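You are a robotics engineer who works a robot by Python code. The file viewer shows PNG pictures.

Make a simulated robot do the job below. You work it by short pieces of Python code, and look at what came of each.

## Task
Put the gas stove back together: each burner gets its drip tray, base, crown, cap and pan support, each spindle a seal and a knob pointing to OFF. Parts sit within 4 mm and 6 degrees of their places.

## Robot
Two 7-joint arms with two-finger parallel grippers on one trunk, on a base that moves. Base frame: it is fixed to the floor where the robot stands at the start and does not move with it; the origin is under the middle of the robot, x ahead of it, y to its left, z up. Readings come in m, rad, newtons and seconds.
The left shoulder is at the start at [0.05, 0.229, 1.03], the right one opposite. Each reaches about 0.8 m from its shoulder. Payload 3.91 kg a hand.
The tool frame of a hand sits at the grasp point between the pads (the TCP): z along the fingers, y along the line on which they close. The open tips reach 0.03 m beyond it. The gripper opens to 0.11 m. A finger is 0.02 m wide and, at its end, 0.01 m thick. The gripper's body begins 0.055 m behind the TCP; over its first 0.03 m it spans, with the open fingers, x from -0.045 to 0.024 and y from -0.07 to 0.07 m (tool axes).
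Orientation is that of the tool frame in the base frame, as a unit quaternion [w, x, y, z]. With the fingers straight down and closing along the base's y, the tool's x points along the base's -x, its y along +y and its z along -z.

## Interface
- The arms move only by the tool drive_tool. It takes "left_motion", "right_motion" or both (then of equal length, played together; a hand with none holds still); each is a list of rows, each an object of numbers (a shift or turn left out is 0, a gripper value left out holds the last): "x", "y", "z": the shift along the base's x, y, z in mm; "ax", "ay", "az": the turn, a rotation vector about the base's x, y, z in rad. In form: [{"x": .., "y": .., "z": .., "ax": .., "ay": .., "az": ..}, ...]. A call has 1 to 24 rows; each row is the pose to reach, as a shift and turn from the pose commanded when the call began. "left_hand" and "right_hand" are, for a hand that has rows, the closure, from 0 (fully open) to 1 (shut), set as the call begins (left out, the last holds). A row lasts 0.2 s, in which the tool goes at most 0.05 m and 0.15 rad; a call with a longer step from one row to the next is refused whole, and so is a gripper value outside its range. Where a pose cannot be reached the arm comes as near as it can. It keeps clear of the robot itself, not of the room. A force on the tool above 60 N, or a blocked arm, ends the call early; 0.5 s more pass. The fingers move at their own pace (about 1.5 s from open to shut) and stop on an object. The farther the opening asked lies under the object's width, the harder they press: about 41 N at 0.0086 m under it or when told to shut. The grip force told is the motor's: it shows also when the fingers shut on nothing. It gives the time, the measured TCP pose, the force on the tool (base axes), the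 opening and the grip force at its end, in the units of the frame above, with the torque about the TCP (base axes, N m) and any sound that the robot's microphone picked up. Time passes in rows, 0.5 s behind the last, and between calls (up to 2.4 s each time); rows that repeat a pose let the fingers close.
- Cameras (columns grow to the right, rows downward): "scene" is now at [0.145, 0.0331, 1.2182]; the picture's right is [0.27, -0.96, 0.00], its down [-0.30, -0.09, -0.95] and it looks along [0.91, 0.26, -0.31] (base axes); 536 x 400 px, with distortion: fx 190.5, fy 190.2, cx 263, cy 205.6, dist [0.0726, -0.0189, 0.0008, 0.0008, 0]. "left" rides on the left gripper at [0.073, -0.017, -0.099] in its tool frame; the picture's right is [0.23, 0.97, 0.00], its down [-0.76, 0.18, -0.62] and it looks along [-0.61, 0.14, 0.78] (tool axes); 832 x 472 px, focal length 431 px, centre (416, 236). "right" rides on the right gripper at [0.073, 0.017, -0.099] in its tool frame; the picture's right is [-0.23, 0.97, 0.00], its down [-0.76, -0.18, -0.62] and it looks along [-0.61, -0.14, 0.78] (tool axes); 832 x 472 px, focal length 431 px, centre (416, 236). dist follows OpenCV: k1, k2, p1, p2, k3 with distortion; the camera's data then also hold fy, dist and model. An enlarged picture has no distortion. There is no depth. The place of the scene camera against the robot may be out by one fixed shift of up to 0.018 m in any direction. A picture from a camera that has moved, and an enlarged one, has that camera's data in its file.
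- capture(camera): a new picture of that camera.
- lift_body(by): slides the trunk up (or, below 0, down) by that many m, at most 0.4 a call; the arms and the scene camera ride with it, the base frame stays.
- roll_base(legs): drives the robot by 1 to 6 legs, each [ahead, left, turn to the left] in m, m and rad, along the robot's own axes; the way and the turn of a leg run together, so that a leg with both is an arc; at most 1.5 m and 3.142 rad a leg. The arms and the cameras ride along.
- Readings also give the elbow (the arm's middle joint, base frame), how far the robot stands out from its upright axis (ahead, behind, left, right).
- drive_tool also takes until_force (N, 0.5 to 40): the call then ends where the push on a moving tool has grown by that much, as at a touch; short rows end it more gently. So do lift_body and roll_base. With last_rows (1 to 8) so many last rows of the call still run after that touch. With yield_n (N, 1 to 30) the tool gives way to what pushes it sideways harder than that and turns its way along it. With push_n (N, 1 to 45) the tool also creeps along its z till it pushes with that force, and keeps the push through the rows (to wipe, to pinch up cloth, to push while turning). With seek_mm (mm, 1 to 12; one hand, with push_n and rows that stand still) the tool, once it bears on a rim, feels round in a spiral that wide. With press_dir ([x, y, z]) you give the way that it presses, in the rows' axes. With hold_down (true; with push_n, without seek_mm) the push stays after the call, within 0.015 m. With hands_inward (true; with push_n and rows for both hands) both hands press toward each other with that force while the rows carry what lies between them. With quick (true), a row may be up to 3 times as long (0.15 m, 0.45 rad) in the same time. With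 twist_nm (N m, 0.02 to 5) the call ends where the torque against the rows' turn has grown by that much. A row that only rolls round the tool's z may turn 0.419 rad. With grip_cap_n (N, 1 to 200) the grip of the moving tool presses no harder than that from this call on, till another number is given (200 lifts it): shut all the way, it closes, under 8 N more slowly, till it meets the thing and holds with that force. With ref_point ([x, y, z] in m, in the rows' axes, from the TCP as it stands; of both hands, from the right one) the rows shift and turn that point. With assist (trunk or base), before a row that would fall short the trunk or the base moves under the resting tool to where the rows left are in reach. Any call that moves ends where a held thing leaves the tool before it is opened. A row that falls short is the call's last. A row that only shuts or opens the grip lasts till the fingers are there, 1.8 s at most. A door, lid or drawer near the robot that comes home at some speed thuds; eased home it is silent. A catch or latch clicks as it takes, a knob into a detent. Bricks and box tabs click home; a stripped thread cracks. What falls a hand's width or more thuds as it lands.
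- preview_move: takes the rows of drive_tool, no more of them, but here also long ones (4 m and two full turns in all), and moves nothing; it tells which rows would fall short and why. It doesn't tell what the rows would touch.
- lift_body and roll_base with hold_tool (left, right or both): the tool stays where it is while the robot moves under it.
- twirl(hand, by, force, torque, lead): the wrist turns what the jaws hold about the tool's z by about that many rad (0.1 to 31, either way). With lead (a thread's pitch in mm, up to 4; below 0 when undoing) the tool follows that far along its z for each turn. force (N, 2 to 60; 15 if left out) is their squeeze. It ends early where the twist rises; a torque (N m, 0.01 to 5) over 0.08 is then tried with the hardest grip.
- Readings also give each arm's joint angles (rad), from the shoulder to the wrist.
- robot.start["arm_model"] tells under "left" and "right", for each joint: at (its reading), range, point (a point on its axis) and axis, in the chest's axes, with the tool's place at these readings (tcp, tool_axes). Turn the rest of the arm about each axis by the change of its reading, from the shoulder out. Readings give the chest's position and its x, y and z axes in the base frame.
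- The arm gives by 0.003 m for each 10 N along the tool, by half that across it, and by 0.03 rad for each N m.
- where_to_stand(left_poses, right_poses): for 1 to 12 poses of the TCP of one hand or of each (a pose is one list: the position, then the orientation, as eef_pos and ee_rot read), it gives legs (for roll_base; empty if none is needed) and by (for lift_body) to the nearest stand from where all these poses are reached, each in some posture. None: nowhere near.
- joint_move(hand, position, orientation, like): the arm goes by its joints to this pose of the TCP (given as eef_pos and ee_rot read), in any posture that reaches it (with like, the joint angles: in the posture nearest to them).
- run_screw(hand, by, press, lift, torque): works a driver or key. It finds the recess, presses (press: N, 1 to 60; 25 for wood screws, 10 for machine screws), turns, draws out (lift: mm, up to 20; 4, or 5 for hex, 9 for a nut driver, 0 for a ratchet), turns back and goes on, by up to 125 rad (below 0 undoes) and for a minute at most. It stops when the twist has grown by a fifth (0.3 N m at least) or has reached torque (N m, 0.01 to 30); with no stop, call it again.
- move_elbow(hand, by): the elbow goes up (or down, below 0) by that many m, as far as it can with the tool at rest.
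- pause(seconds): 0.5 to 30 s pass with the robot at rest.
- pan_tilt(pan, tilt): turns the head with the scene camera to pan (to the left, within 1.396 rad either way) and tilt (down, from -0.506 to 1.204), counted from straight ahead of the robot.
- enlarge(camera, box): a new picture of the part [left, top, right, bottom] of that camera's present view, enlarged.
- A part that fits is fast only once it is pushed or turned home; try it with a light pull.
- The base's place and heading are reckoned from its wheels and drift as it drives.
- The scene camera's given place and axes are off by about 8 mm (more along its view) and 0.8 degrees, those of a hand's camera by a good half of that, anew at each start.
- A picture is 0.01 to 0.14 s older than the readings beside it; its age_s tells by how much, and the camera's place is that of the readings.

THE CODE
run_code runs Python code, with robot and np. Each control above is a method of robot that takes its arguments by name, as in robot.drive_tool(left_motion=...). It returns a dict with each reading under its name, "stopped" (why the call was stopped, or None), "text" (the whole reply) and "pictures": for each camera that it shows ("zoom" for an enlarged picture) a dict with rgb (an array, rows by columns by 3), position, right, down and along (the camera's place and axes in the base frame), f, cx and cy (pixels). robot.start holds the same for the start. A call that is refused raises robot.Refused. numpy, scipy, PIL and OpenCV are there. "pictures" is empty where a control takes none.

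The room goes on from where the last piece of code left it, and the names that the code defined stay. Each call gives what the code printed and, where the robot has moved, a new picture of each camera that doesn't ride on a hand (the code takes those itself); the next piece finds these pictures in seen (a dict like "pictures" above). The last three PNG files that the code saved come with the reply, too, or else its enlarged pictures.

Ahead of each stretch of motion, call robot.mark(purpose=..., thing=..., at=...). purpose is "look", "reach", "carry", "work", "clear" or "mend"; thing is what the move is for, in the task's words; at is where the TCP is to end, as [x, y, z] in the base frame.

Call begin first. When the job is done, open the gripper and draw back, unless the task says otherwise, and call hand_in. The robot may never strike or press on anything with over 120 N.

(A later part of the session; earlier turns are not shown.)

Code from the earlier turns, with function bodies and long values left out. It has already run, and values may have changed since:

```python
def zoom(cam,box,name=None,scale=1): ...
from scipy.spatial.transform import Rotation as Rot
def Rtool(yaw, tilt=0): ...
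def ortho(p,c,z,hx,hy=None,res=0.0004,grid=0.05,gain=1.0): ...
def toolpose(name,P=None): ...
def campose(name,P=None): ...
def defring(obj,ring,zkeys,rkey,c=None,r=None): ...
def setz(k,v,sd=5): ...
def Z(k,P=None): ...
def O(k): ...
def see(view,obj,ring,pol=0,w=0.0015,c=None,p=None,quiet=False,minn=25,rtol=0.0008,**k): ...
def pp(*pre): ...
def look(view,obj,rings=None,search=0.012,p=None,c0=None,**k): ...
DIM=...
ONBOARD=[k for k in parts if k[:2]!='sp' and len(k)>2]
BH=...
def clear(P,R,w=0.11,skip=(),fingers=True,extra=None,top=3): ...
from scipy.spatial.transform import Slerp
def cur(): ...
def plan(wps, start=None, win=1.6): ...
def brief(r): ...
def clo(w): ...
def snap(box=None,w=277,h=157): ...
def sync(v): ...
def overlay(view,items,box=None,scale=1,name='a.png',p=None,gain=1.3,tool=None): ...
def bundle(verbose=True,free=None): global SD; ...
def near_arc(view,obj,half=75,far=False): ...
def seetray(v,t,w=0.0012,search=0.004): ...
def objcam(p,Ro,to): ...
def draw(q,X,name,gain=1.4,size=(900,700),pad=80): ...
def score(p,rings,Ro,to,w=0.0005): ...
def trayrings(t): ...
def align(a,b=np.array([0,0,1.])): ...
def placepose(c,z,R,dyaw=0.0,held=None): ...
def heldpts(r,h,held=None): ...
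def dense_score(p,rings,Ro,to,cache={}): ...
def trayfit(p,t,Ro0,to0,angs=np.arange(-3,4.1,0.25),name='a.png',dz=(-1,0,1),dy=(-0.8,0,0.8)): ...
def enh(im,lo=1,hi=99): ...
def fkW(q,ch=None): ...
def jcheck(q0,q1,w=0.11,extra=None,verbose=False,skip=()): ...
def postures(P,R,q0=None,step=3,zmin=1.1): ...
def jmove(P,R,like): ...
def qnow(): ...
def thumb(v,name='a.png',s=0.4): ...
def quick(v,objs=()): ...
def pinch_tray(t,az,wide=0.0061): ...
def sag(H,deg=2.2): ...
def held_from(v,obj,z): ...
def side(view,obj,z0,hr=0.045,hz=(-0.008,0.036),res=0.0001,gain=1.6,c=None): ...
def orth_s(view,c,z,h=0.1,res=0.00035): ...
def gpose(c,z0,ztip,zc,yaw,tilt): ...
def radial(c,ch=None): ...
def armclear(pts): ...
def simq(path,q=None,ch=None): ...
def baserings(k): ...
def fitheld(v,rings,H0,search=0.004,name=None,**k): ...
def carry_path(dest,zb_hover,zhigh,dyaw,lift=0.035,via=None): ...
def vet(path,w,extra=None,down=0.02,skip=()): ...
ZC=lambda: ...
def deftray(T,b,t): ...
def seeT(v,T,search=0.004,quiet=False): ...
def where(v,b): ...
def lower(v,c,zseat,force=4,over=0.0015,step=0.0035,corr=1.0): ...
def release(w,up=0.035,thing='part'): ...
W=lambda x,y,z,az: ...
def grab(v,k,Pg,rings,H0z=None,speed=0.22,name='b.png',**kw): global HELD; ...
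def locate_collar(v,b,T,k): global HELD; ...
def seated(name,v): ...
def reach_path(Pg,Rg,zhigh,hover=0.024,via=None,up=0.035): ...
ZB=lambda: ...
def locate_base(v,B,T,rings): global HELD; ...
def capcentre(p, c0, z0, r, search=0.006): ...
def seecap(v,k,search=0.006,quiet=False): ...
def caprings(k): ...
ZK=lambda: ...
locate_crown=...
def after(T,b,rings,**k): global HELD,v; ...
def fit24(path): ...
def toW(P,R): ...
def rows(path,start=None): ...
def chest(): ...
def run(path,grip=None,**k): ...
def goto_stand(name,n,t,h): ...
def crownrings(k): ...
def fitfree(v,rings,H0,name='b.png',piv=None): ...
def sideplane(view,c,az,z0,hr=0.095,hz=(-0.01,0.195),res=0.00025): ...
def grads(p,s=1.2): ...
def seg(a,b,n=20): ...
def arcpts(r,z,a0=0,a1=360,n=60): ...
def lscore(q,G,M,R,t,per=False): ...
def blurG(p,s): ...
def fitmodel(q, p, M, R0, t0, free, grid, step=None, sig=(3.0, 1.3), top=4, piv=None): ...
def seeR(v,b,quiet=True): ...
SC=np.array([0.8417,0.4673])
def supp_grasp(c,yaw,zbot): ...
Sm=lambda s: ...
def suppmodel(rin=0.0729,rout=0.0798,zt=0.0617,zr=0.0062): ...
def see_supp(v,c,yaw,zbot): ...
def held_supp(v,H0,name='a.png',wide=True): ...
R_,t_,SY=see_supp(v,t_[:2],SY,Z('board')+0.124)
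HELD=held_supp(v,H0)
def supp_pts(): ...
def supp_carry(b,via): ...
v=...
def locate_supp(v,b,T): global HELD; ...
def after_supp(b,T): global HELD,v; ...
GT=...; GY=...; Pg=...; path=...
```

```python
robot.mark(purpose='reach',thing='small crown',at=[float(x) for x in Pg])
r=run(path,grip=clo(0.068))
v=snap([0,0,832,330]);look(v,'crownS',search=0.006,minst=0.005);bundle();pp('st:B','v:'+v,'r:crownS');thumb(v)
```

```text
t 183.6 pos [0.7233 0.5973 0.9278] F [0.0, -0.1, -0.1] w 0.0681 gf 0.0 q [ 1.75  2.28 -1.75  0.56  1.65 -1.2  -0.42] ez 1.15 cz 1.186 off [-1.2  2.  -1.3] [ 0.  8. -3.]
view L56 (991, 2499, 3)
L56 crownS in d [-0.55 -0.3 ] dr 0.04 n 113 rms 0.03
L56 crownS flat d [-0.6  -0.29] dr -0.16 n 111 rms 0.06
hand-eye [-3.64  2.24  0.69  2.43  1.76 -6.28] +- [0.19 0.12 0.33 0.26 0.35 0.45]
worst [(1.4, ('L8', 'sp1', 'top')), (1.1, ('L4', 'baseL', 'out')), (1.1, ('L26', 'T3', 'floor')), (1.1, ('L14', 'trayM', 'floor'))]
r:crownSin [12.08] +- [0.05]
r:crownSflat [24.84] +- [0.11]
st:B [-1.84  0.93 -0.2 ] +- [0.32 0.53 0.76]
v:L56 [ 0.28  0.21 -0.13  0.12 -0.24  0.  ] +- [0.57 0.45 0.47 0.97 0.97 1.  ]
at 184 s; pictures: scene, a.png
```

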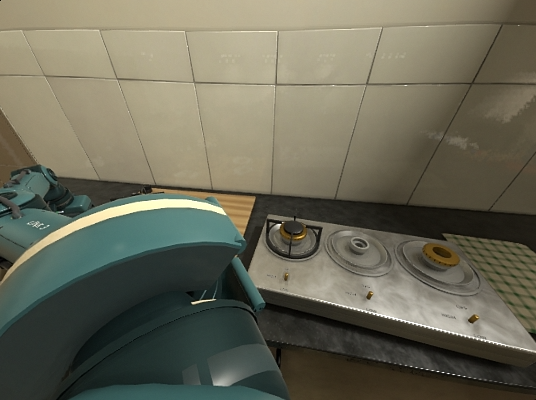

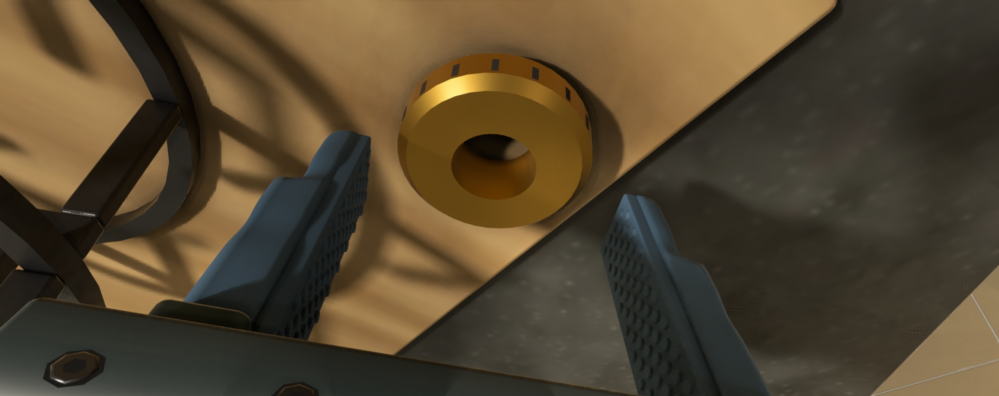

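```python
Pg,_=gpose(O('crownS'),Z('board'),0.0042,0.0105,GY,GT)
v=grab(v,'crownS',Pg,crownrings('crownS'),grip_cap_n=32,name=None)
P,R=cur();Ph,Rp=placepose(O('B2'),ZB()+0.007,R,np.radians(-32)-GY)
S=Slerp([0,1],Rot.from_matrix([R,Rp]));Sm=lambda s:S(s).as_matrix()
path=plan([(P+[0,0,0.035],R,0.5),(np.array([0.722,0.583,1.05]),R,0.9),(np.array([0.83,0.45,1.065]),Sm(0.1)),(np.array([0.90,0.2,1.065]),Sm(0.45)),(np.array([0.895,-0.2,1.065]),Sm(0.97)),(Ph+[0,0.004,0.028],Rp,0.8),(Ph+[0,0,0.005],Rp,0.3),(Ph,Rp,0.08)],win=1.4)
print(clear(Ph-[0,0,0.013],Rp,0.068))
if vet(path,0.056,heldpts(0.028,0.018)):
    robot.mark(purpose='carry',thing='small crown',at=[float(x) for x in Ph-[0,0,0.013]])
    r=run(path)
    if not r['stopped']:
        v=snap([100,0,760,330],208,118)
        def locate_base(v,B,T,rings):
            global HELD
            seeT(v,T);quick(v); c0=O(B).copy()
            see(v,B,'low',pol=0,arc=near_arc(v,B,60),w=0.001,minst=0.006,rtol=0.0004)
            quick(v,[B]);print('base moved by',(O(B)-c0)*1e3)
            HELD=fitfree(v,rings,HELD,name=None);where(v,B)
            overlay(v,[(B,'out'),(B,'low')])
        locate_base(v,'B2','T2',crownrings('crownS'))
```

```text
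t 185.0 pos [0.7238 0.5942 0.9057] F [-0.8, -0.1, 0.8] w 0.0681 gf 0.1 q [ 1.81  2.29 -1.79  0.56  1.62 -1.17 -0.42] ez 1.14 cz 1.186 off [-0.8 -1.1  0.6] [ 1. -1.  1.]
t 185.9 pos [0.7241 0.5942 0.9057] F [-0.3, -0.6, -0.3] w 0.0537 gf 32.2 q [ 1.81  2.29 -1.79  0.56  1.62 -1.17 -0.42] ez 1.14 cz 1.186 off [-0.4 -1.   0.6] [-0.  1.  1.]
view L57 (1200, 1920, 3)
in hand: shift [-0.59 -0.51  0.7 ] tilt deg [-0.05  0.16] inliers  150/150(0.01) 139/143(-0.00) | at [ 1.56 -0.22 34.08]
[('b2', 10), ('b2', 11), ('stove', 25)]
28 rows; nearest [('board', (8, 1)), ('b2', (8, 28)), ('supp', (21, 1)), ('b1', (35, 18)), ('stove', (37, 28))]
model: end q [ 1.24  1.01 -1.22  1.87  1.2  -1.54  0.96] margin 0.15 q4 0.56..2.10 elbow low 1.13 end 1.13 err 0.000 ('supp', 91)
preview: every row is in reach
t 192.4 pos [ 0.8876 -0.2494  1.0029] F [-0.2, -0.5, -1.1] w 0.0536 gf 30.9 q [ 1.17  0.97 -1.04  1.88  1.18 -1.66  0.93] ez 1.12 cz 1.181 off [ 0.9 -1.9 -2.2] [-4. -1.  2.]
view L58 (1320, 2640, 3)
L58 T2 floor d [ 0.23 -0.25] dr -0.13 n 95 rms 0.06
L58 T2 in d [ 0.21 -0.16] dr -0.17 n 97 rms 0.05
L58 B2 low d [-0.02 -0.12] dr -0.06 n 112 rms 0.03
base moved by [ 0.0036 -0.0256]
[1.79, 1.79, 1.79, 1.79, 1.79] [-0.02 -0.07 -0.05  0.01  0.03]
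in hand: shift [-0.06 -0.05  0.05] tilt deg [-0.04  0.07] inliers  150/150(0.01) 148/150(-0.01) | at [ 1.56 -0.21 34.04]
part - place, mm [-0.14 -1.11] bottom z above stove 35.2 tilt [-0.6  1.7] mrad
at 192 s; pictures: scene, a.png
```

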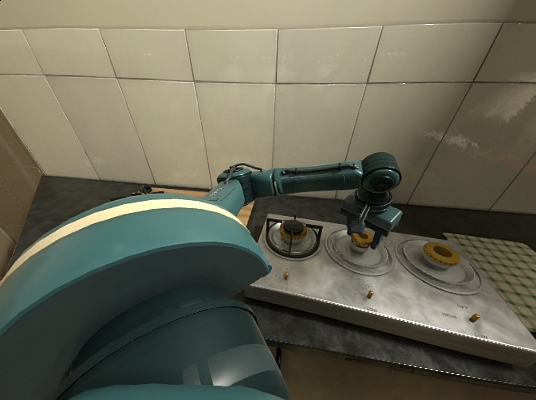

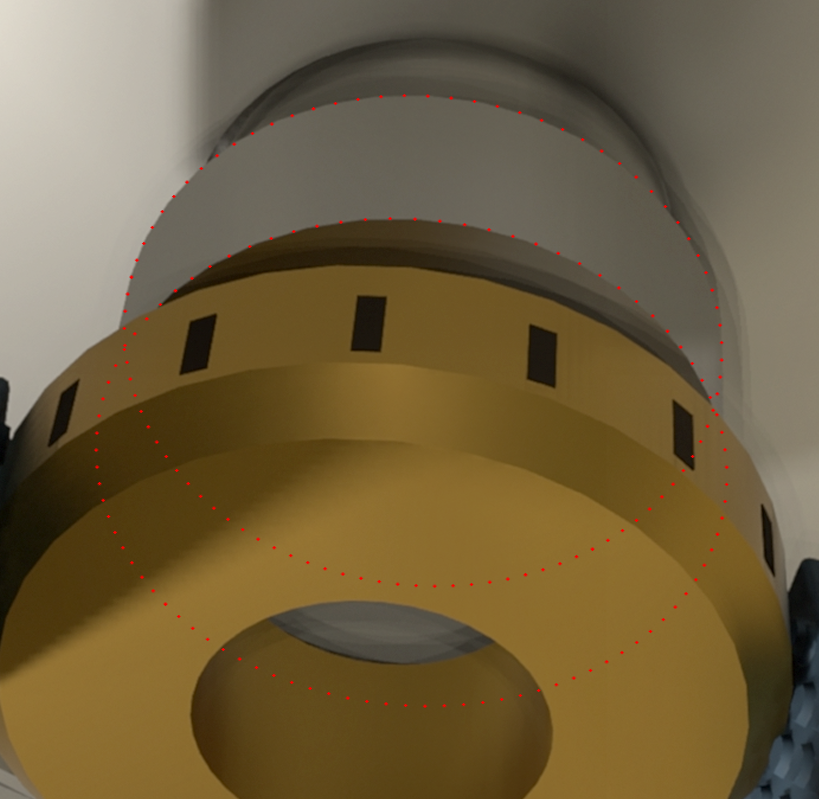

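```python
r=lower(v,O('B2'),ZB()-0.006,corr=0.9,step=0.003)
after('T2','B2',crownrings('crownS'))
seated('C2',v);BH['b2']=[(.028,.042),(.069,.014)];sync(v)
GY,GT=np.radians(38),0
Pg,Rg=gpose(O('capS'),Z('board'),0.005,0.008,GY,GT);print(clear(Pg,Rg,0.045,skip=('capS',)))
for q,el in postures(Pg,Rg,q0=np.array([1.3,2.5,-1.6,1.6,1.7,-1.3,0.3]),zmin=1.0)[::3]: print(np.round(q,2),np.round(el,2))
path=reach_path(Pg,Rg,1.06,hover=0.02,via=[(0.89,-0.18,1.06,0.1),(0.875,0.05,1.06,0.6),(0.80,0.25,1.03,0.95),(0.728,0.355,0.98,1)])
ok=vet(path,0.066,down=0.02)
```

```text
t 193.7 pos [ 0.886  -0.2468  0.993 ] F [-0.7, 1.3, 1.5] w 0.0536 gf 31.4 q [ 1.15  0.98 -1.05  1.87  1.16 -1.63  0.93] ez 1.11 cz 1.181 off [-0.7  0.7  2.5] [ 0. -1.  2.]
part bottom above its seat, mm: 1.0
view L59 (1320, 2640, 3)
in hand: shift [ 0.06  0.02 -0.03] tilt deg [-0.01 -0.09] inliers  150/150(0.01) 147/147(-0.01) | at [ 1.51 -0.23 34.08]
part - place, mm [ 0.79 -0.3 ] bottom z above stove 24.4 tilt [-1.2  1.2] mrad
[('board', 5), ('supp', 23), ('sealC', 28)]
[-1.12  2.12 -1.46  1.68 -1.78 -1.05 -1.25] [0.79 0.12 1.24]
[-0.67  2.11 -1.62  1.68 -2.04 -0.83 -1.16] [0.76 0.15 1.29]
[-0.27  2.14 -1.76  1.68 -2.38 -0.65 -0.97] [0.72 0.18 1.33]
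[ 0.04  2.18 -1.86  1.68 -2.77 -0.55 -0.69] [0.68 0.21 1.34]
[ 0.64  2.32 -1.95  1.68  2.52 -0.61  0.06] [0.58 0.26 1.33]
[ 0.94  2.41 -1.95  1.68  2.11 -0.78  0.32] [0.52 0.28 1.3 ]
[ 1.29  2.51 -1.9   1.68  1.77 -1.06  0.45] [0.47 0.3  1.24]
21 rows; nearest [('b2', (5, 1)), ('capS', (20, 21)), ('supp', (25, 19)), ('board', (25, 21)), ('stove', (26, 1))]
model: end q [ 1.28  2.5  -1.91  1.68  1.78 -1.05  0.45] margin 0.00 q4 1.68..2.08 elbow low 1.11 end 1.24 err 0.011 ('supp', 68)
preview: every row is in reach
at 194 s; pictures: scene, a.png
```

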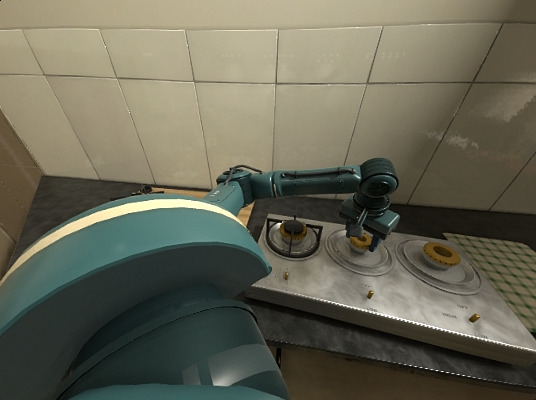

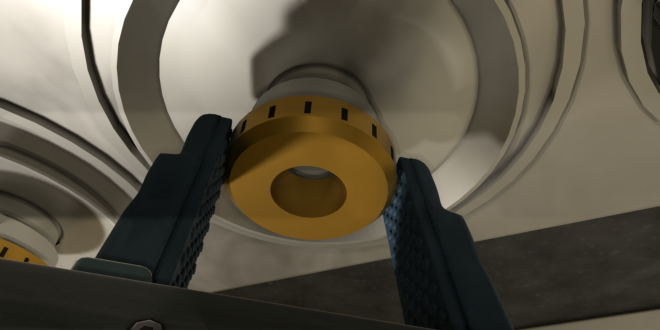

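```python
print(len(path), np.round(Pg,4), np.degrees(GY), GT)
robot.mark(purpose='reach',thing='small cap',at=[float(x) for x in path[-1][0]] if isinstance(path[-1],(tuple,list)) else [float(x) for x in Pg])
r=run(path,grip=clo(0.066))
v=snap([0,0,832,330]); seecap(v,'capS'); quick(v,['capS'])
print(O('capS'))
import inspect
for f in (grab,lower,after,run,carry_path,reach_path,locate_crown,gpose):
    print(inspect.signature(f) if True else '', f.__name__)
thumb(v)
```

```text
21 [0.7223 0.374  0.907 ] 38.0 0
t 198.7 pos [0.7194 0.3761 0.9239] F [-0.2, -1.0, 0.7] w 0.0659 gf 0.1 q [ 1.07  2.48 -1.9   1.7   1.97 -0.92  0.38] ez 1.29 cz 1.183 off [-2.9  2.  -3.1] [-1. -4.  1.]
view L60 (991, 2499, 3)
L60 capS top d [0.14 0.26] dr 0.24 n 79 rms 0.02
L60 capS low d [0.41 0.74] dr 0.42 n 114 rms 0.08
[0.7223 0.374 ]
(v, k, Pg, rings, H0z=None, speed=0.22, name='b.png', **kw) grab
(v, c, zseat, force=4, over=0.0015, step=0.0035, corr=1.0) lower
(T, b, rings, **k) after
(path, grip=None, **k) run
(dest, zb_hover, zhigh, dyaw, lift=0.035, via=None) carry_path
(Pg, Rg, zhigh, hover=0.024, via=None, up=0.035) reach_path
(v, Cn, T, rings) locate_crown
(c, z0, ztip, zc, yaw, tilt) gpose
at 199 s; pictures: scene, a.png
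```

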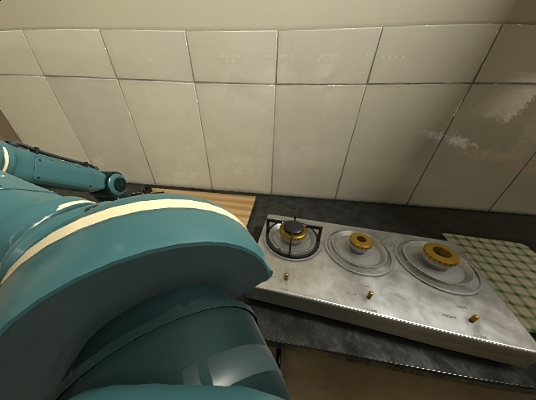

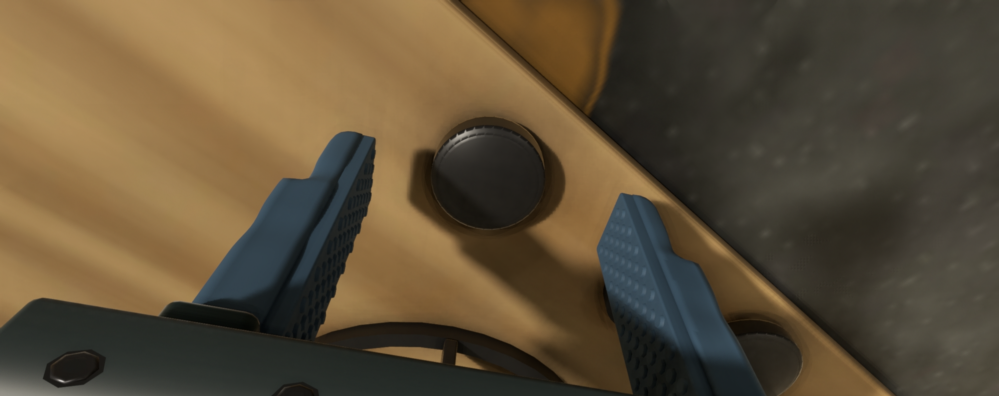

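```python
Pg,_=gpose(O('capS'),Z('board'),0.0052,0.008,GY,GT)
print(Pg)
v=grab(v,'capS',Pg,caprings('capS'),speed=0.2)
print(HELD)
```

```text
[0.7223 0.374  0.9072]
t 200.0 pos [0.7234 0.3737 0.9103] F [0.3, 0.4, -0.7] w 0.0659 gf 0.1 q [ 1.09  2.45 -1.94  1.68  1.95 -0.89  0.39] ez 1.28 cz 1.183 off [ 1.1 -0.4  3.1] [2. 1. 1.]
t 201.3 pos [0.7233 0.3735 0.9102] F [-0.4, 0.1, 0.5] w 0.0323 gf 31.5 q [ 1.09  2.45 -1.94  1.68  1.95 -0.89  0.39] ez 1.28 cz 1.183 off [ 0.9 -0.5  2.7] [2. 1. 1.]
view L61 (1200, 1920, 3)
in hand: shift [-0.44 -0.63  0.84] tilt deg [-0.3   0.02] inliers  91/150(-0.01) 135/150(-0.01) | at [ 0.63  0.07 37.27]
(array([[-0.7882, -0.6153, -0.0071],
       [-0.6154,  0.7882,  0.0004],
       [ 0.0053,  0.0047, -1.    ]]), array([0.0006, 0.0001, 0.0373]))
at 201 s; pictures: scene, b.png
```

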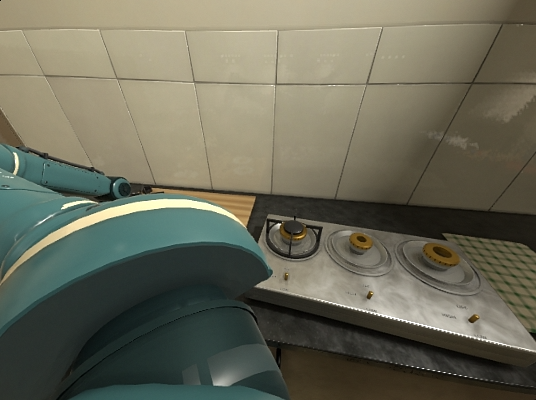

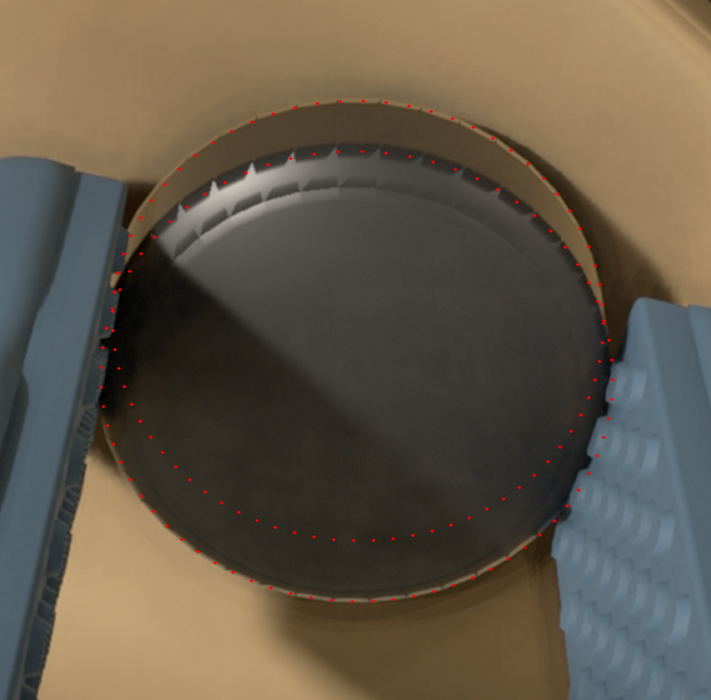

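```python
sync(v)
print(O('C2'),ZK(),BH,ONBOARD)
for dy in (-60,-75,-90):
    path=carry_path(O('C2'),ZK()+0.006,1.07,np.radians(dy))
    print(dy,len(path)); 
    try: vet(path,0.034,extra=heldpts(0.0167,0.0115))
    except Exception as e: print('err',e)
thumb(v)
```

```text
[ 0.8941 -0.252 ] 0.9767682087114518 {'b1': [(0.081, 0.062)], 'b2': [(0.028, 0.042), (0.069, 0.014)], 'b3': [(0.034, 0.042), (0.069, 0.014)], 'sp1': [(0.004, 0.021)], 'sp2': [(0.004, 0.021)], 'sp3': [(0.004, 0.021)]} ['capM', 'supp', 'sealA', 'sealB', 'sealC', 'knobA', 'knobB', 'knobC']
-60 3
err too many values to unpack (expected 2)
-75 3
err too many values to unpack (expected 2)
-90 3
err too many values to unpack (expected 2)
at 201 s; pictures: a.png
```

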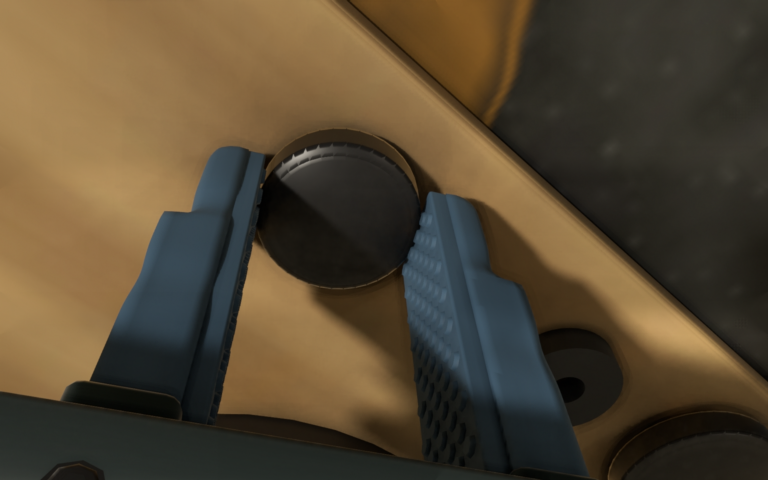

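```python
res=carry_path(O('C2'),ZK()+0.006,1.07,np.radians(-60))
for x in res: print(type(x), len(x) if hasattr(x,'__len__') else x)
print(res[1],res[2])
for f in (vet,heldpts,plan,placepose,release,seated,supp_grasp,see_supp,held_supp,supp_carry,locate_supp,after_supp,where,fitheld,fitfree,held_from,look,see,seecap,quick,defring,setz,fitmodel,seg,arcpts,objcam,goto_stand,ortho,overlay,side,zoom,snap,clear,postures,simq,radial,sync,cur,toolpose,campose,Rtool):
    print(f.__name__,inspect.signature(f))
import dis
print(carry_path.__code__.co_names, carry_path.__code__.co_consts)
thumb(v)
```

```text
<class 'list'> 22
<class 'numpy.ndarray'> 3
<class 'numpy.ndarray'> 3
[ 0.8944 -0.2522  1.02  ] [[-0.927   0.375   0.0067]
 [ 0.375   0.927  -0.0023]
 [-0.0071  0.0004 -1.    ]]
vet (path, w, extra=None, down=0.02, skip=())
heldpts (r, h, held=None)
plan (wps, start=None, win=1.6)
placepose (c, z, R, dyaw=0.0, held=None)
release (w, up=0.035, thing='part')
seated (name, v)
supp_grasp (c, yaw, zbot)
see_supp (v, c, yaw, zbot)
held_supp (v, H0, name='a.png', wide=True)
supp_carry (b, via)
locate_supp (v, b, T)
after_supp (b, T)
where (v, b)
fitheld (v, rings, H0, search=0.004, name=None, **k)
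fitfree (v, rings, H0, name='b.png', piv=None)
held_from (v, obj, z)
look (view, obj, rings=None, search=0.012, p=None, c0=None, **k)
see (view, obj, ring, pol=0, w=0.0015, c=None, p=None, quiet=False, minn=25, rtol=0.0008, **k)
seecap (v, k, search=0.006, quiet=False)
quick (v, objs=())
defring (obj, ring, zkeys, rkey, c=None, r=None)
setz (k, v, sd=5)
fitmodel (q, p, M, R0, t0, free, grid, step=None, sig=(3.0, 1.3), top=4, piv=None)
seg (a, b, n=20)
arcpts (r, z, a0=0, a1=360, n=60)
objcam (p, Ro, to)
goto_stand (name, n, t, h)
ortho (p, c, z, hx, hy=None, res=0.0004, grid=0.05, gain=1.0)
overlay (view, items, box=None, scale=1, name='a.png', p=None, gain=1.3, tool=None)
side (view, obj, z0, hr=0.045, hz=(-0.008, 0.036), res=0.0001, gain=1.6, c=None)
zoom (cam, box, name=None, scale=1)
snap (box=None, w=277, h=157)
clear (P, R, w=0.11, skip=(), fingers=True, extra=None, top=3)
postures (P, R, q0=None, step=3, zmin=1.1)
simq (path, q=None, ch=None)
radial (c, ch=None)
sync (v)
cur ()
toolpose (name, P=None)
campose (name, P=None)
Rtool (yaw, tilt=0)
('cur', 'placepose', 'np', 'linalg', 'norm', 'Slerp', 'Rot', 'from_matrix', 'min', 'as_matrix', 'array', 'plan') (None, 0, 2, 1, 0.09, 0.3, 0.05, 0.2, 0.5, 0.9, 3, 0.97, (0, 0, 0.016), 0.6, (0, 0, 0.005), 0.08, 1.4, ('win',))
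at 201 s; pictures: a.png
```

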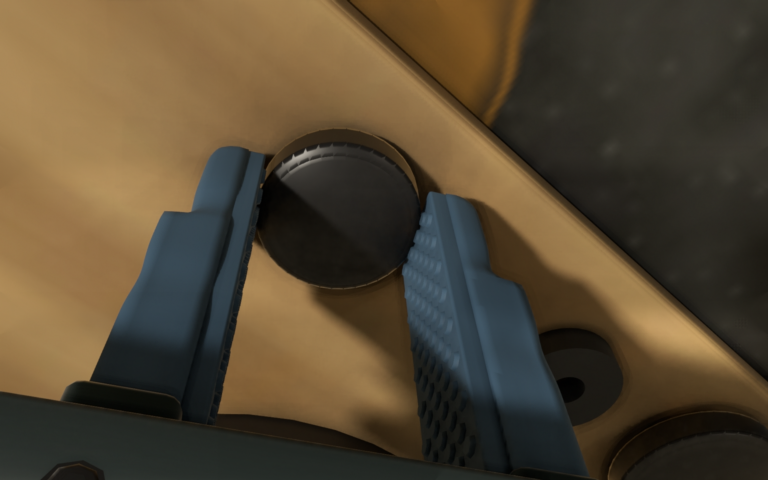

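```python
for dy in (-45,-60,-75):
    path,Pe,Re=carry_path(O('C2'),ZK()+0.006,1.07,np.radians(dy))
    print(dy,len(path)); 
    vet(path,0.034,extra=heldpts(0.0167,0.0115))
thumb(v)
```

```text
-45 22
22 rows; nearest [('b2', (6, 22)), ('board', (9, 1)), ('supp', (24, 1)), ('sealC', (34, 1)), ('b1', (36, 12))]
model: end q [ 1.39  0.89 -1.29  1.61  1.45 -1.71  1.27] margin 0.00 q4 1.60..2.21 elbow low 1.13 end 1.15 err 0.056 ('supp', 77)
preview: left hand would fall short: row 5, 6, 7, 8, 9, 10, 11, 12, 13, 14, 15 (row 5: joint 2, 5 at its end (1 is at the shoulder); short by 0.032 m and 0.035 rad; another posture of the arm reaches the last pose; with assist the robot looks for a place from which the rows are in reach)
-60 22
22 rows; nearest [('b2', (6, 22)), ('board', (9, 1)), ('supp', (24, 1)), ('sealC', (34, 1)), ('b1', (36, 12))]
model: end q [ 1.38  0.89 -1.29  1.61  1.45 -1.71  1.01] margin 0.00 q4 1.60..2.21 elbow low 1.13 end 1.15 err 0.054 ('supp', 77)
preview: left hand would fall short: row 5, 6, 7, 8, 9, 10, 11, 12, 13, 14, 15 (row 5: joint 2, 5 at its end (1 is at the shoulder); short by 0.032 m and 0.035 rad; another posture of the arm reaches the last pose; with assist the robot looks for a place from which the rows are in reach)
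-75 22
22 rows; nearest [('b2', (6, 22)), ('board', (9, 1)), ('supp', (24, 1)), ('sealC', (34, 1)), ('b1', (36, 12))]
model: end q [ 1.38  0.89 -1.28  1.61  1.45 -1.71  0.75] margin 0.00 q4 1.60..2.21 elbow low 1.13 end 1.15 err 0.053 ('supp', 77)
preview: left hand would fall short: row 5, 6, 7, 8, 9, 10, 11, 12, 13, 14, 15 (row 5: joint 2, 5 at its end (1 is at the shoulder); short by 0.032 m and 0.052 rad; another posture of the arm reaches the last pose; with assist the robot looks for a place from which the rows are in reach)
at 201 s; pictures: scene, a.png
```

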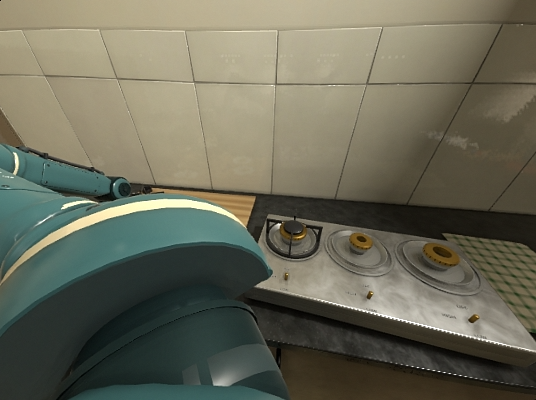

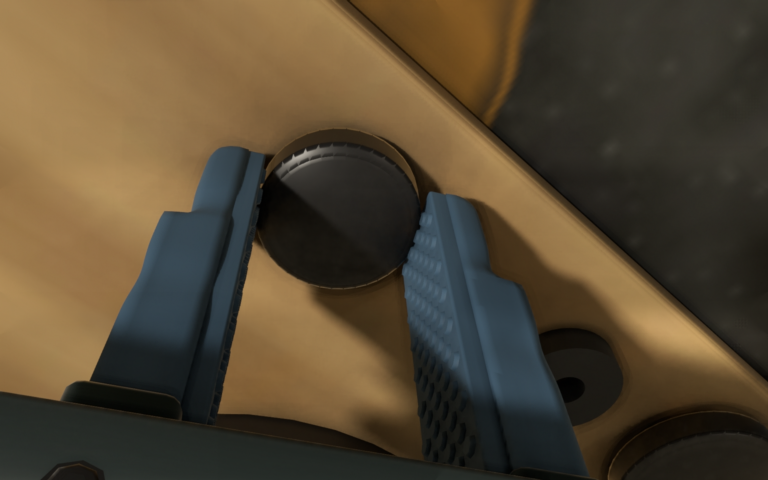

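```python
for via in ([(0.78,0.34,0.985,0.05),(0.89,0.17,1.06,0.35),(0.91,-0.07,1.075,0.75)],):
    path,Pe,Re=carry_path(O('C2'),ZK()+0.006,1.07,np.radians(-60),via=via)
    vet(path,0.034,extra=heldpts(0.0167,0.0115))
    for P,R in path: print(np.round(P,3))
thumb(v)
```

```text
24 rows; nearest [('b2', (6, 24)), ('board', (9, 1)), ('supp', (23, 1)), ('sealC', (34, 1)), ('b1', (35, 13))]
model: end q [-0.98  2.42  0.7   1.61  2.02 -1.15  0.92] margin 0.08 q4 1.60..1.88 elbow low 1.25 end 1.30 err 0.000 ('supp', 77)
preview: every row is in reach
[0.724 0.374 0.918]
[0.726 0.372 0.939]
[0.745 0.361 0.96 ]
[0.774 0.341 0.981]
[0.797 0.313 0.997]
[0.818 0.281 1.011]
[0.839 0.249 1.025]
[0.859 0.217 1.039]
[0.88  0.185 1.053]
[0.891 0.149 1.061]
[0.895 0.108 1.064]
[0.899 0.068 1.066]
[0.902 0.027 1.069]
[ 0.905 -0.013  1.071]
[ 0.908 -0.054  1.074]
[ 0.904 -0.096  1.074]
[ 0.895 -0.14   1.072]
[ 0.886 -0.184  1.07 ]
[ 0.885 -0.216  1.061]
[ 0.89  -0.238  1.046]
[ 0.894 -0.251  1.033]
[ 0.894 -0.252  1.025]
[ 0.894 -0.252  1.021]
[ 0.894 -0.252  1.02 ]
at 201 s; pictures: scene, a.png
```

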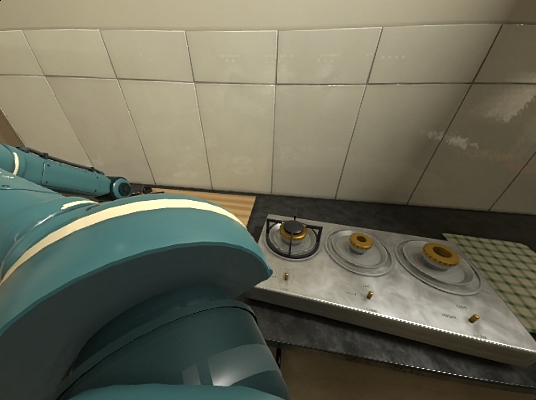

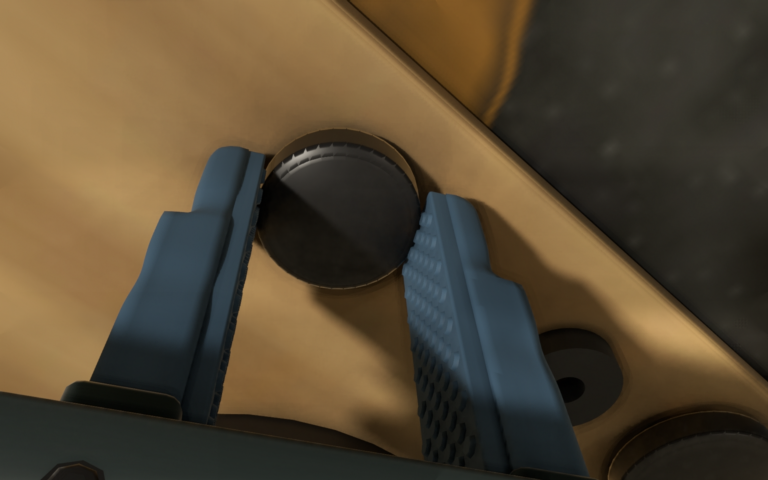

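```python
robot.mark(purpose='carry',thing='small cap',at=[float(x) for x in Pe])
r=run(path)
v=snap([100,0,760,330],208,118)
locate_crown(v,'C2','T2',caprings('capS'))
```

```text
t 206.6 pos [ 0.8929 -0.2521  1.0205] F [-0.1, -0.1, -0.6] w 0.0323 gf 31.6 q [-0.92  2.45  0.66  1.6   2.08 -1.16  0.89] ez 1.32 cz 1.183 off [-1.5  0.1  0.5] [ 7. -0.  2.]
view L62 (1320, 2640, 3)
L62 T2 floor d [-0.8   0.31] dr 0.09 n 129 rms 0.06
L62 T2 in d [-0.79  0.36] dr 0.09 n 130 rms 0.06
L62 C2 flat d [ 0.56 -0.24] dr 0.10 n 102 rms 0.05
crown moved by [ 0.3981 -0.1871]
in hand: shift [-0.1  -0.15  0.34] tilt deg [ 0.06 -0.05] inliers  136/150(0.08) 145/150(-0.00) | at [ 0.99 -0.23 36.94]
part - place, mm [-1.34 -0.65] bottom z above stove 48.1 tilt [ 0. -6.] mrad
at 207 s; pictures: scene, a.png
```

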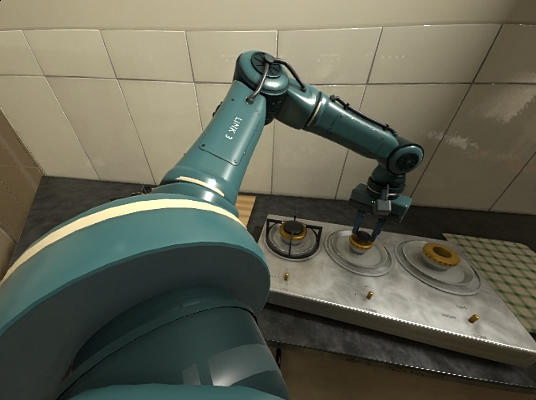

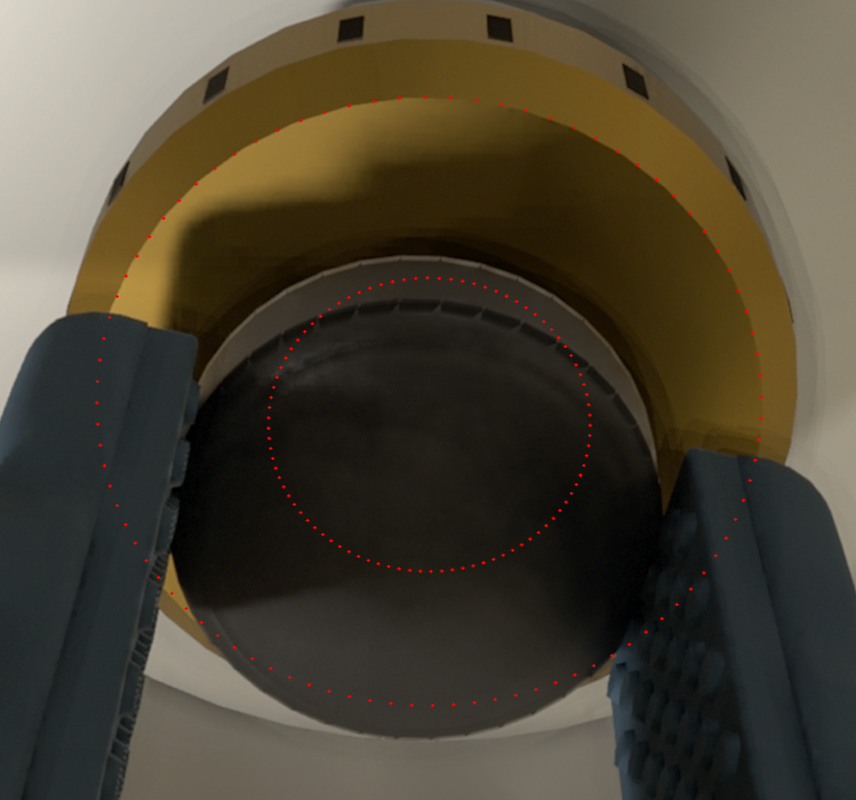

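```python
robot.mark(purpose='carry',thing='small cap',at=[float(O('C2')[0]),float(O('C2')[1]),1.010])
r=lower(v,O('C2'),ZK()-0.004,corr=0.9,step=0.0022)
v=after('T2','C2',caprings('capS'),tilt_sd=0.003,z_sd=0.0003)
```

```text
t 208.0 pos [ 0.894  -0.2515  1.0109] F [-0.9, 0.9, 2.4] w 0.0323 gf 30.9 q [-0.93  2.45  0.66  1.6   2.08 -1.14  0.9 ] ez 1.32 cz 1.184 off [-1.1  1.1  2.7] [-3. -1.  1.]
part bottom above its seat, mm: 1.2
view L63 (1320, 2640, 3)
in hand: shift [ 0.33  0.04 -0.06] tilt deg [ 0.   -0.01] inliers  129/150(0.05) 110/150(-0.02) | at [ 0.94 -0.21 36.99]
part - place, mm [-0.62  0.29] bottom z above stove 38.9 tilt [-2.2 -5.2] mrad
at 208 s; pictures: scene, a.png
```

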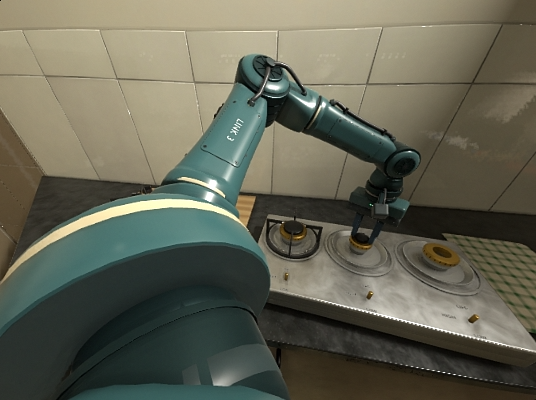

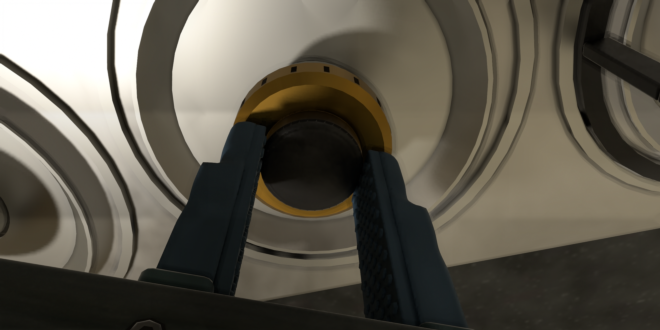

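```python
BH['b2']=[(0.028,0.050),(0.069,0.014)]
sync(v)
print(SC,SY,DIM['supp'])
res=supp_grasp(SC,SY,Z('board')+0.062)
print(res)
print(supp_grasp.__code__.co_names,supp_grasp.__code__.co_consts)
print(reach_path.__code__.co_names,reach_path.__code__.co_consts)
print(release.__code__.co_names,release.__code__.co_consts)
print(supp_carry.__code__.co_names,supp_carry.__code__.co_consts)
thumb(v)
```

```text
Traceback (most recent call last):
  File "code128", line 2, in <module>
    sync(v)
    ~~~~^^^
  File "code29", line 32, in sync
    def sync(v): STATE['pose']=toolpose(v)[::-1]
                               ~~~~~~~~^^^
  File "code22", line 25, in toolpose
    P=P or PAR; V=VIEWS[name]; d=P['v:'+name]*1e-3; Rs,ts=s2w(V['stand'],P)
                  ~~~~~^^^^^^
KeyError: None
at 208 s; pictures: none, as the robot has not moved
```

```python
v='L63'
sync(v)
print(SC,SY,DIM['supp'])
res=supp_grasp(SC,SY,Z('board')+0.062)
print(res)
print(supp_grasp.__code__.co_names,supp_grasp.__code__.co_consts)
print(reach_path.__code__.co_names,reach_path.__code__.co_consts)
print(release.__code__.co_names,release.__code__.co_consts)
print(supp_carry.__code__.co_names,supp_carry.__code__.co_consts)
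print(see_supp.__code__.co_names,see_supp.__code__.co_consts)
thumb(v)
```

```text
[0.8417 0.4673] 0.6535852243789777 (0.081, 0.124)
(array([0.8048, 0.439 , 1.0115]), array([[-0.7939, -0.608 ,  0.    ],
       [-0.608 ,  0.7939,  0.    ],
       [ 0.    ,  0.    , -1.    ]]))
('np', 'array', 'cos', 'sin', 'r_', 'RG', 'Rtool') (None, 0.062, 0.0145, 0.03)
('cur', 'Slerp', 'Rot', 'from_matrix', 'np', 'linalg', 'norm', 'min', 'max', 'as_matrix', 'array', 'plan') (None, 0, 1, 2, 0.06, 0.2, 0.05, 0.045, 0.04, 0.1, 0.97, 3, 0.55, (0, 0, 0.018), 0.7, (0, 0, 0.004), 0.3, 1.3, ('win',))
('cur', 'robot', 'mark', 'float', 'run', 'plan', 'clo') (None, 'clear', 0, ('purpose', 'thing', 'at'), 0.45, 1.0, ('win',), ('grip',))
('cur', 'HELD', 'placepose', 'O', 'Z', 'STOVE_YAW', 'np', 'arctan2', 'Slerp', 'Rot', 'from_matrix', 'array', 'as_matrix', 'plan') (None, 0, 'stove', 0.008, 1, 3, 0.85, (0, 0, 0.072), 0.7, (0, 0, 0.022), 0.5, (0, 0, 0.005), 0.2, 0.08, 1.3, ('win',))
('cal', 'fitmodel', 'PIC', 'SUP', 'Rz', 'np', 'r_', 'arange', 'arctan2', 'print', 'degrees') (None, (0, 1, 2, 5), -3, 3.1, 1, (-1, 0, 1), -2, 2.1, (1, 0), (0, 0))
at 208 s; pictures: a.png
```

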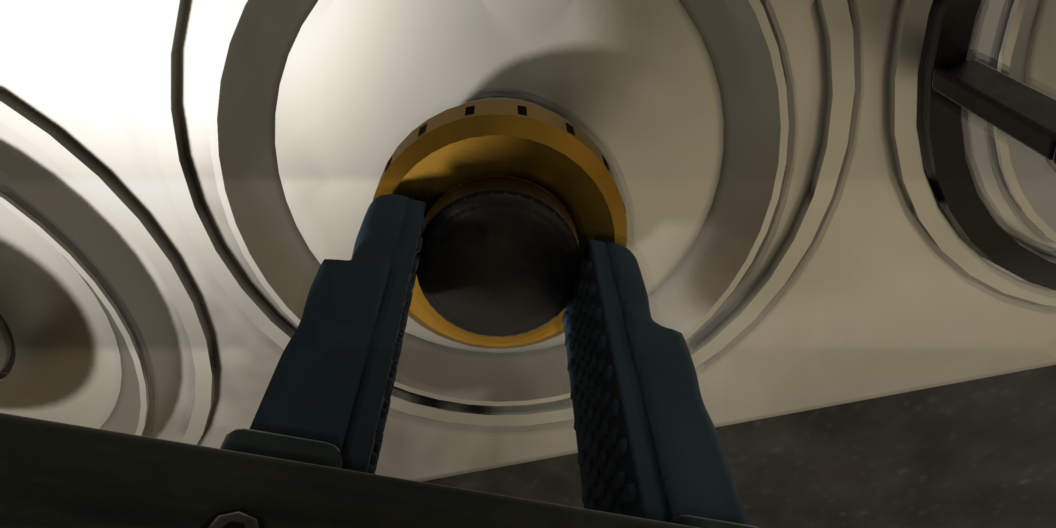

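```python
Pg,Rg=supp_grasp(SC,SY,Z('board')+0.062)
P0,R0=cur()
print(P0)
path=reach_path(Pg,Rg,1.075,hover=0.022,via=[(0.905,-0.12,1.075,0.2),(0.895,0.15,1.08,0.6)],up=0.03)
if isinstance(path,tuple): path=path[0]
path=[(P0,R0)]+list(path)
vet(path,0.044)
for P,R in path: print(np.round(P,3))
thumb(v)
```

```text
[ 0.8945 -0.2521  1.0109]
25 rows; nearest [('b2', (-4, 1)), ('supp', (8, 25)), ('b1', (33, 5)), ('stove', (46, 1)), ('board', (132, 25))]
model: end q [-1.03  0.9   1.75  1.19  0.99 -1.98  0.16] margin 0.00 q4 1.18..1.88 elbow low 1.10 end 1.10 err 0.023 ('supp', 136)
preview: every row is in reach
[ 0.895 -0.252  1.011]
[ 0.895 -0.252  1.011]
[ 0.895 -0.252  1.02 ]
[ 0.895 -0.241  1.041]
[ 0.898 -0.203  1.054]
[ 0.902 -0.159  1.065]
[ 0.904 -0.115  1.074]
[ 0.903 -0.07   1.076]
[ 0.901 -0.024  1.077]
[0.9   0.021 1.078]
[0.898 0.066 1.078]
[0.896 0.112 1.079]
[0.893 0.153 1.079]
[0.884 0.185 1.077]
[0.875 0.215 1.074]
[0.865 0.245 1.071]
[0.856 0.275 1.068]
[0.846 0.306 1.065]
[0.837 0.336 1.062]
[0.828 0.366 1.059]
[0.818 0.396 1.056]
[0.809 0.425 1.052]
[0.805 0.439 1.044]
[0.805 0.439 1.035]
[0.805 0.439 1.034]
at 208 s; pictures: scene, a.png
```

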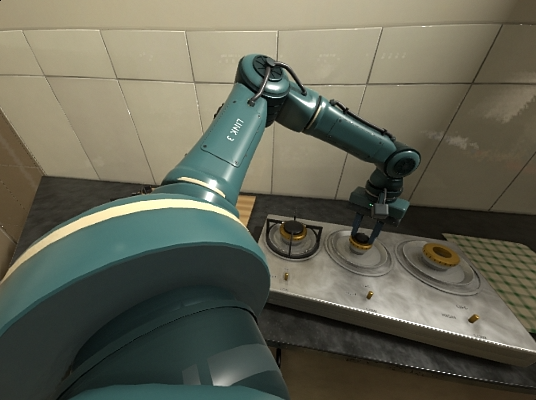

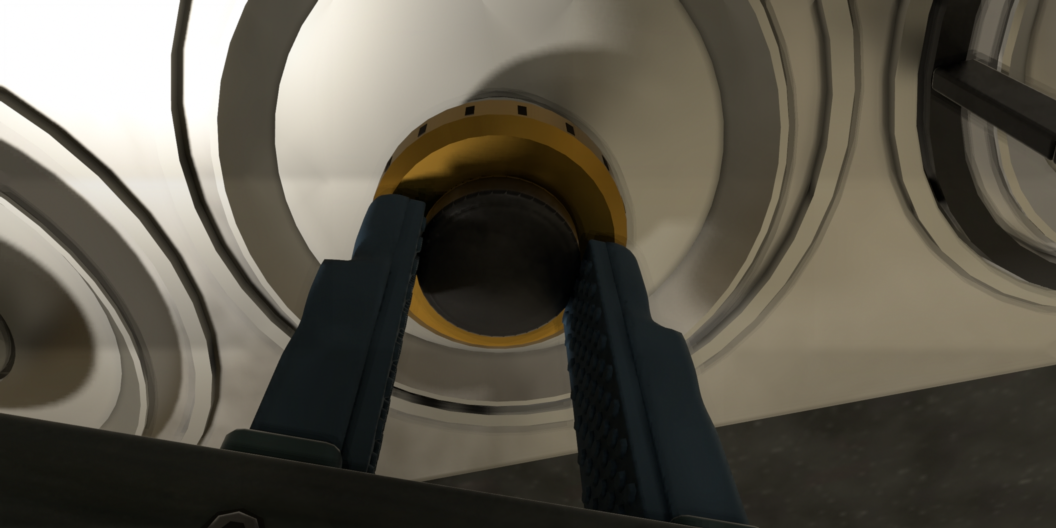

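```python
path=path[1:]
robot.mark(purpose='reach',thing='pan support',at=[float(x) for x in Pg])
r=run(path,grip=clo(0.044))
v=snap([0,0,832,330])
res=see_supp(v,SC,SY,Z('board')+0.062)
print(res)
thumb(v)
```

```text
t 213.7 pos [0.8056 0.4374 1.0302] F [-0.5, 0.5, -0.6] w 0.0444 gf 0.0 q [ 0.99  2.3  -1.59  1.19  2.11 -1.31  0.17] ez 1.29 cz 1.182 off [ 0.8 -1.6 -3.3] [-4. -1. -2.]
view L64 (991, 2499, 3)
fit [0.538, 0.538, 0.538, 0.537] [-0.21  0.04 -0.43 -0.25]
[0.8415 0.4672 0.9336] 37.19775693244198
(array([[ 0.7966, -0.6046,  0.    ],
       [ 0.6046,  0.7966,  0.    ],
       [ 0.    ,  0.    ,  1.    ]]), array([0.8415, 0.4672, 0.9336]), np.float64(0.6492233328276585))
at 214 s; pictures: scene, a.png
```

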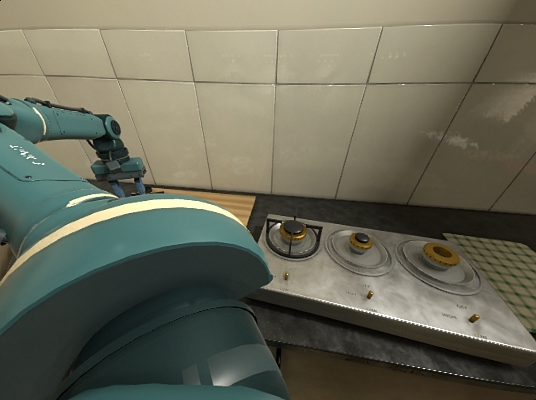

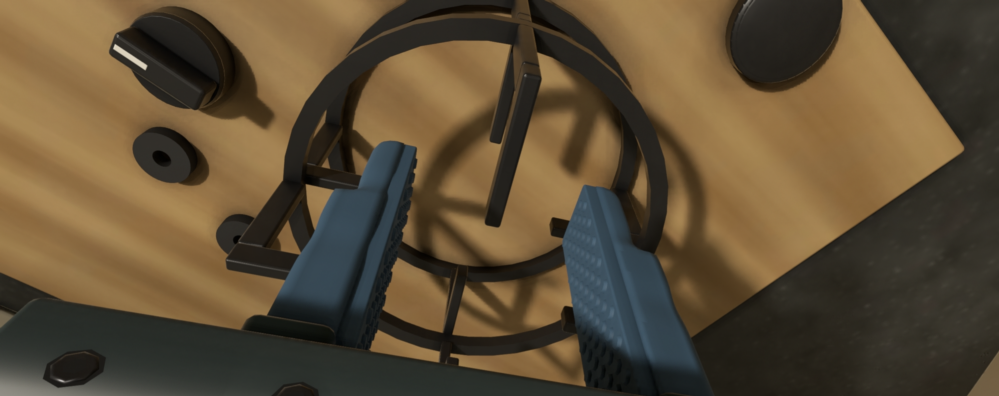

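```python
R_,t_,yw=res
Pc,Rc=cur()
Rv,Pv=toolpose(v)
print((Pv-Pc)*1e3)
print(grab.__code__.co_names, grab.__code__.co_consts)
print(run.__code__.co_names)
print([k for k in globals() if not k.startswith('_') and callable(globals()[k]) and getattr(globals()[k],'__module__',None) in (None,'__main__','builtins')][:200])
thumb(v)
```

```text
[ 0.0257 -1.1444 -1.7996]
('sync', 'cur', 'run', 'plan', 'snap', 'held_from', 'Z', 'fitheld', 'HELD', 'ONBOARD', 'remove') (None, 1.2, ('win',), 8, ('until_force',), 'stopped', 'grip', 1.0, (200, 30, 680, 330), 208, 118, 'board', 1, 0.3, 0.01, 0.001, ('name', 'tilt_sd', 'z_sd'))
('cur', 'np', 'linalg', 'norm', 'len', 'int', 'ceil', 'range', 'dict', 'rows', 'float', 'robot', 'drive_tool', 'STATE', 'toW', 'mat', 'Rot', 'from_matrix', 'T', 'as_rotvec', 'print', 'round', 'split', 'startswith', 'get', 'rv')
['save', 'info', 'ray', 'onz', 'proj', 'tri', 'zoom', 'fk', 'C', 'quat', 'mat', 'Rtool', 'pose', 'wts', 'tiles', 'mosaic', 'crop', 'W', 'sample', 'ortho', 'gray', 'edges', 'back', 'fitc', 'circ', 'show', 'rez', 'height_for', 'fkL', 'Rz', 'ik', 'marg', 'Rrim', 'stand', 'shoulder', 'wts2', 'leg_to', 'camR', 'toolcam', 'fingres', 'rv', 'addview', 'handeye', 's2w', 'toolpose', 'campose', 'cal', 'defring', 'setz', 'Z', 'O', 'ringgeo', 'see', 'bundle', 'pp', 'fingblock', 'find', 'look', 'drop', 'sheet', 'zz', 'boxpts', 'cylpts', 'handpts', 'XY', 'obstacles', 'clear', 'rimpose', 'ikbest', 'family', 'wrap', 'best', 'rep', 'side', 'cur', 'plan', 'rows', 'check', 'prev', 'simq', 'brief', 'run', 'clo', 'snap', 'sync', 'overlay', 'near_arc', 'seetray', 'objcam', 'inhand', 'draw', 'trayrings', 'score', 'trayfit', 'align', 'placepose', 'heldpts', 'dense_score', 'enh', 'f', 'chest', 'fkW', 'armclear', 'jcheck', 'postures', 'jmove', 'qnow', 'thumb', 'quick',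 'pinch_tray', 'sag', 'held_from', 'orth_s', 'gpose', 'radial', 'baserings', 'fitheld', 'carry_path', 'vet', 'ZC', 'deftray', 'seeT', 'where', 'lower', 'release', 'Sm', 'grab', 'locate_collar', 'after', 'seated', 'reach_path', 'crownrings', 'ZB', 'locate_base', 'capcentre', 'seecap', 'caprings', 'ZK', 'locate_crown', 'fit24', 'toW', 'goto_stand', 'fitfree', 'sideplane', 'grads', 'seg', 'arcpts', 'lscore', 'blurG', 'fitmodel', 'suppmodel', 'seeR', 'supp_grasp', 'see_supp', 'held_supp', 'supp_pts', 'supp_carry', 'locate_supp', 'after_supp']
at 214 s; pictures: a.png
```

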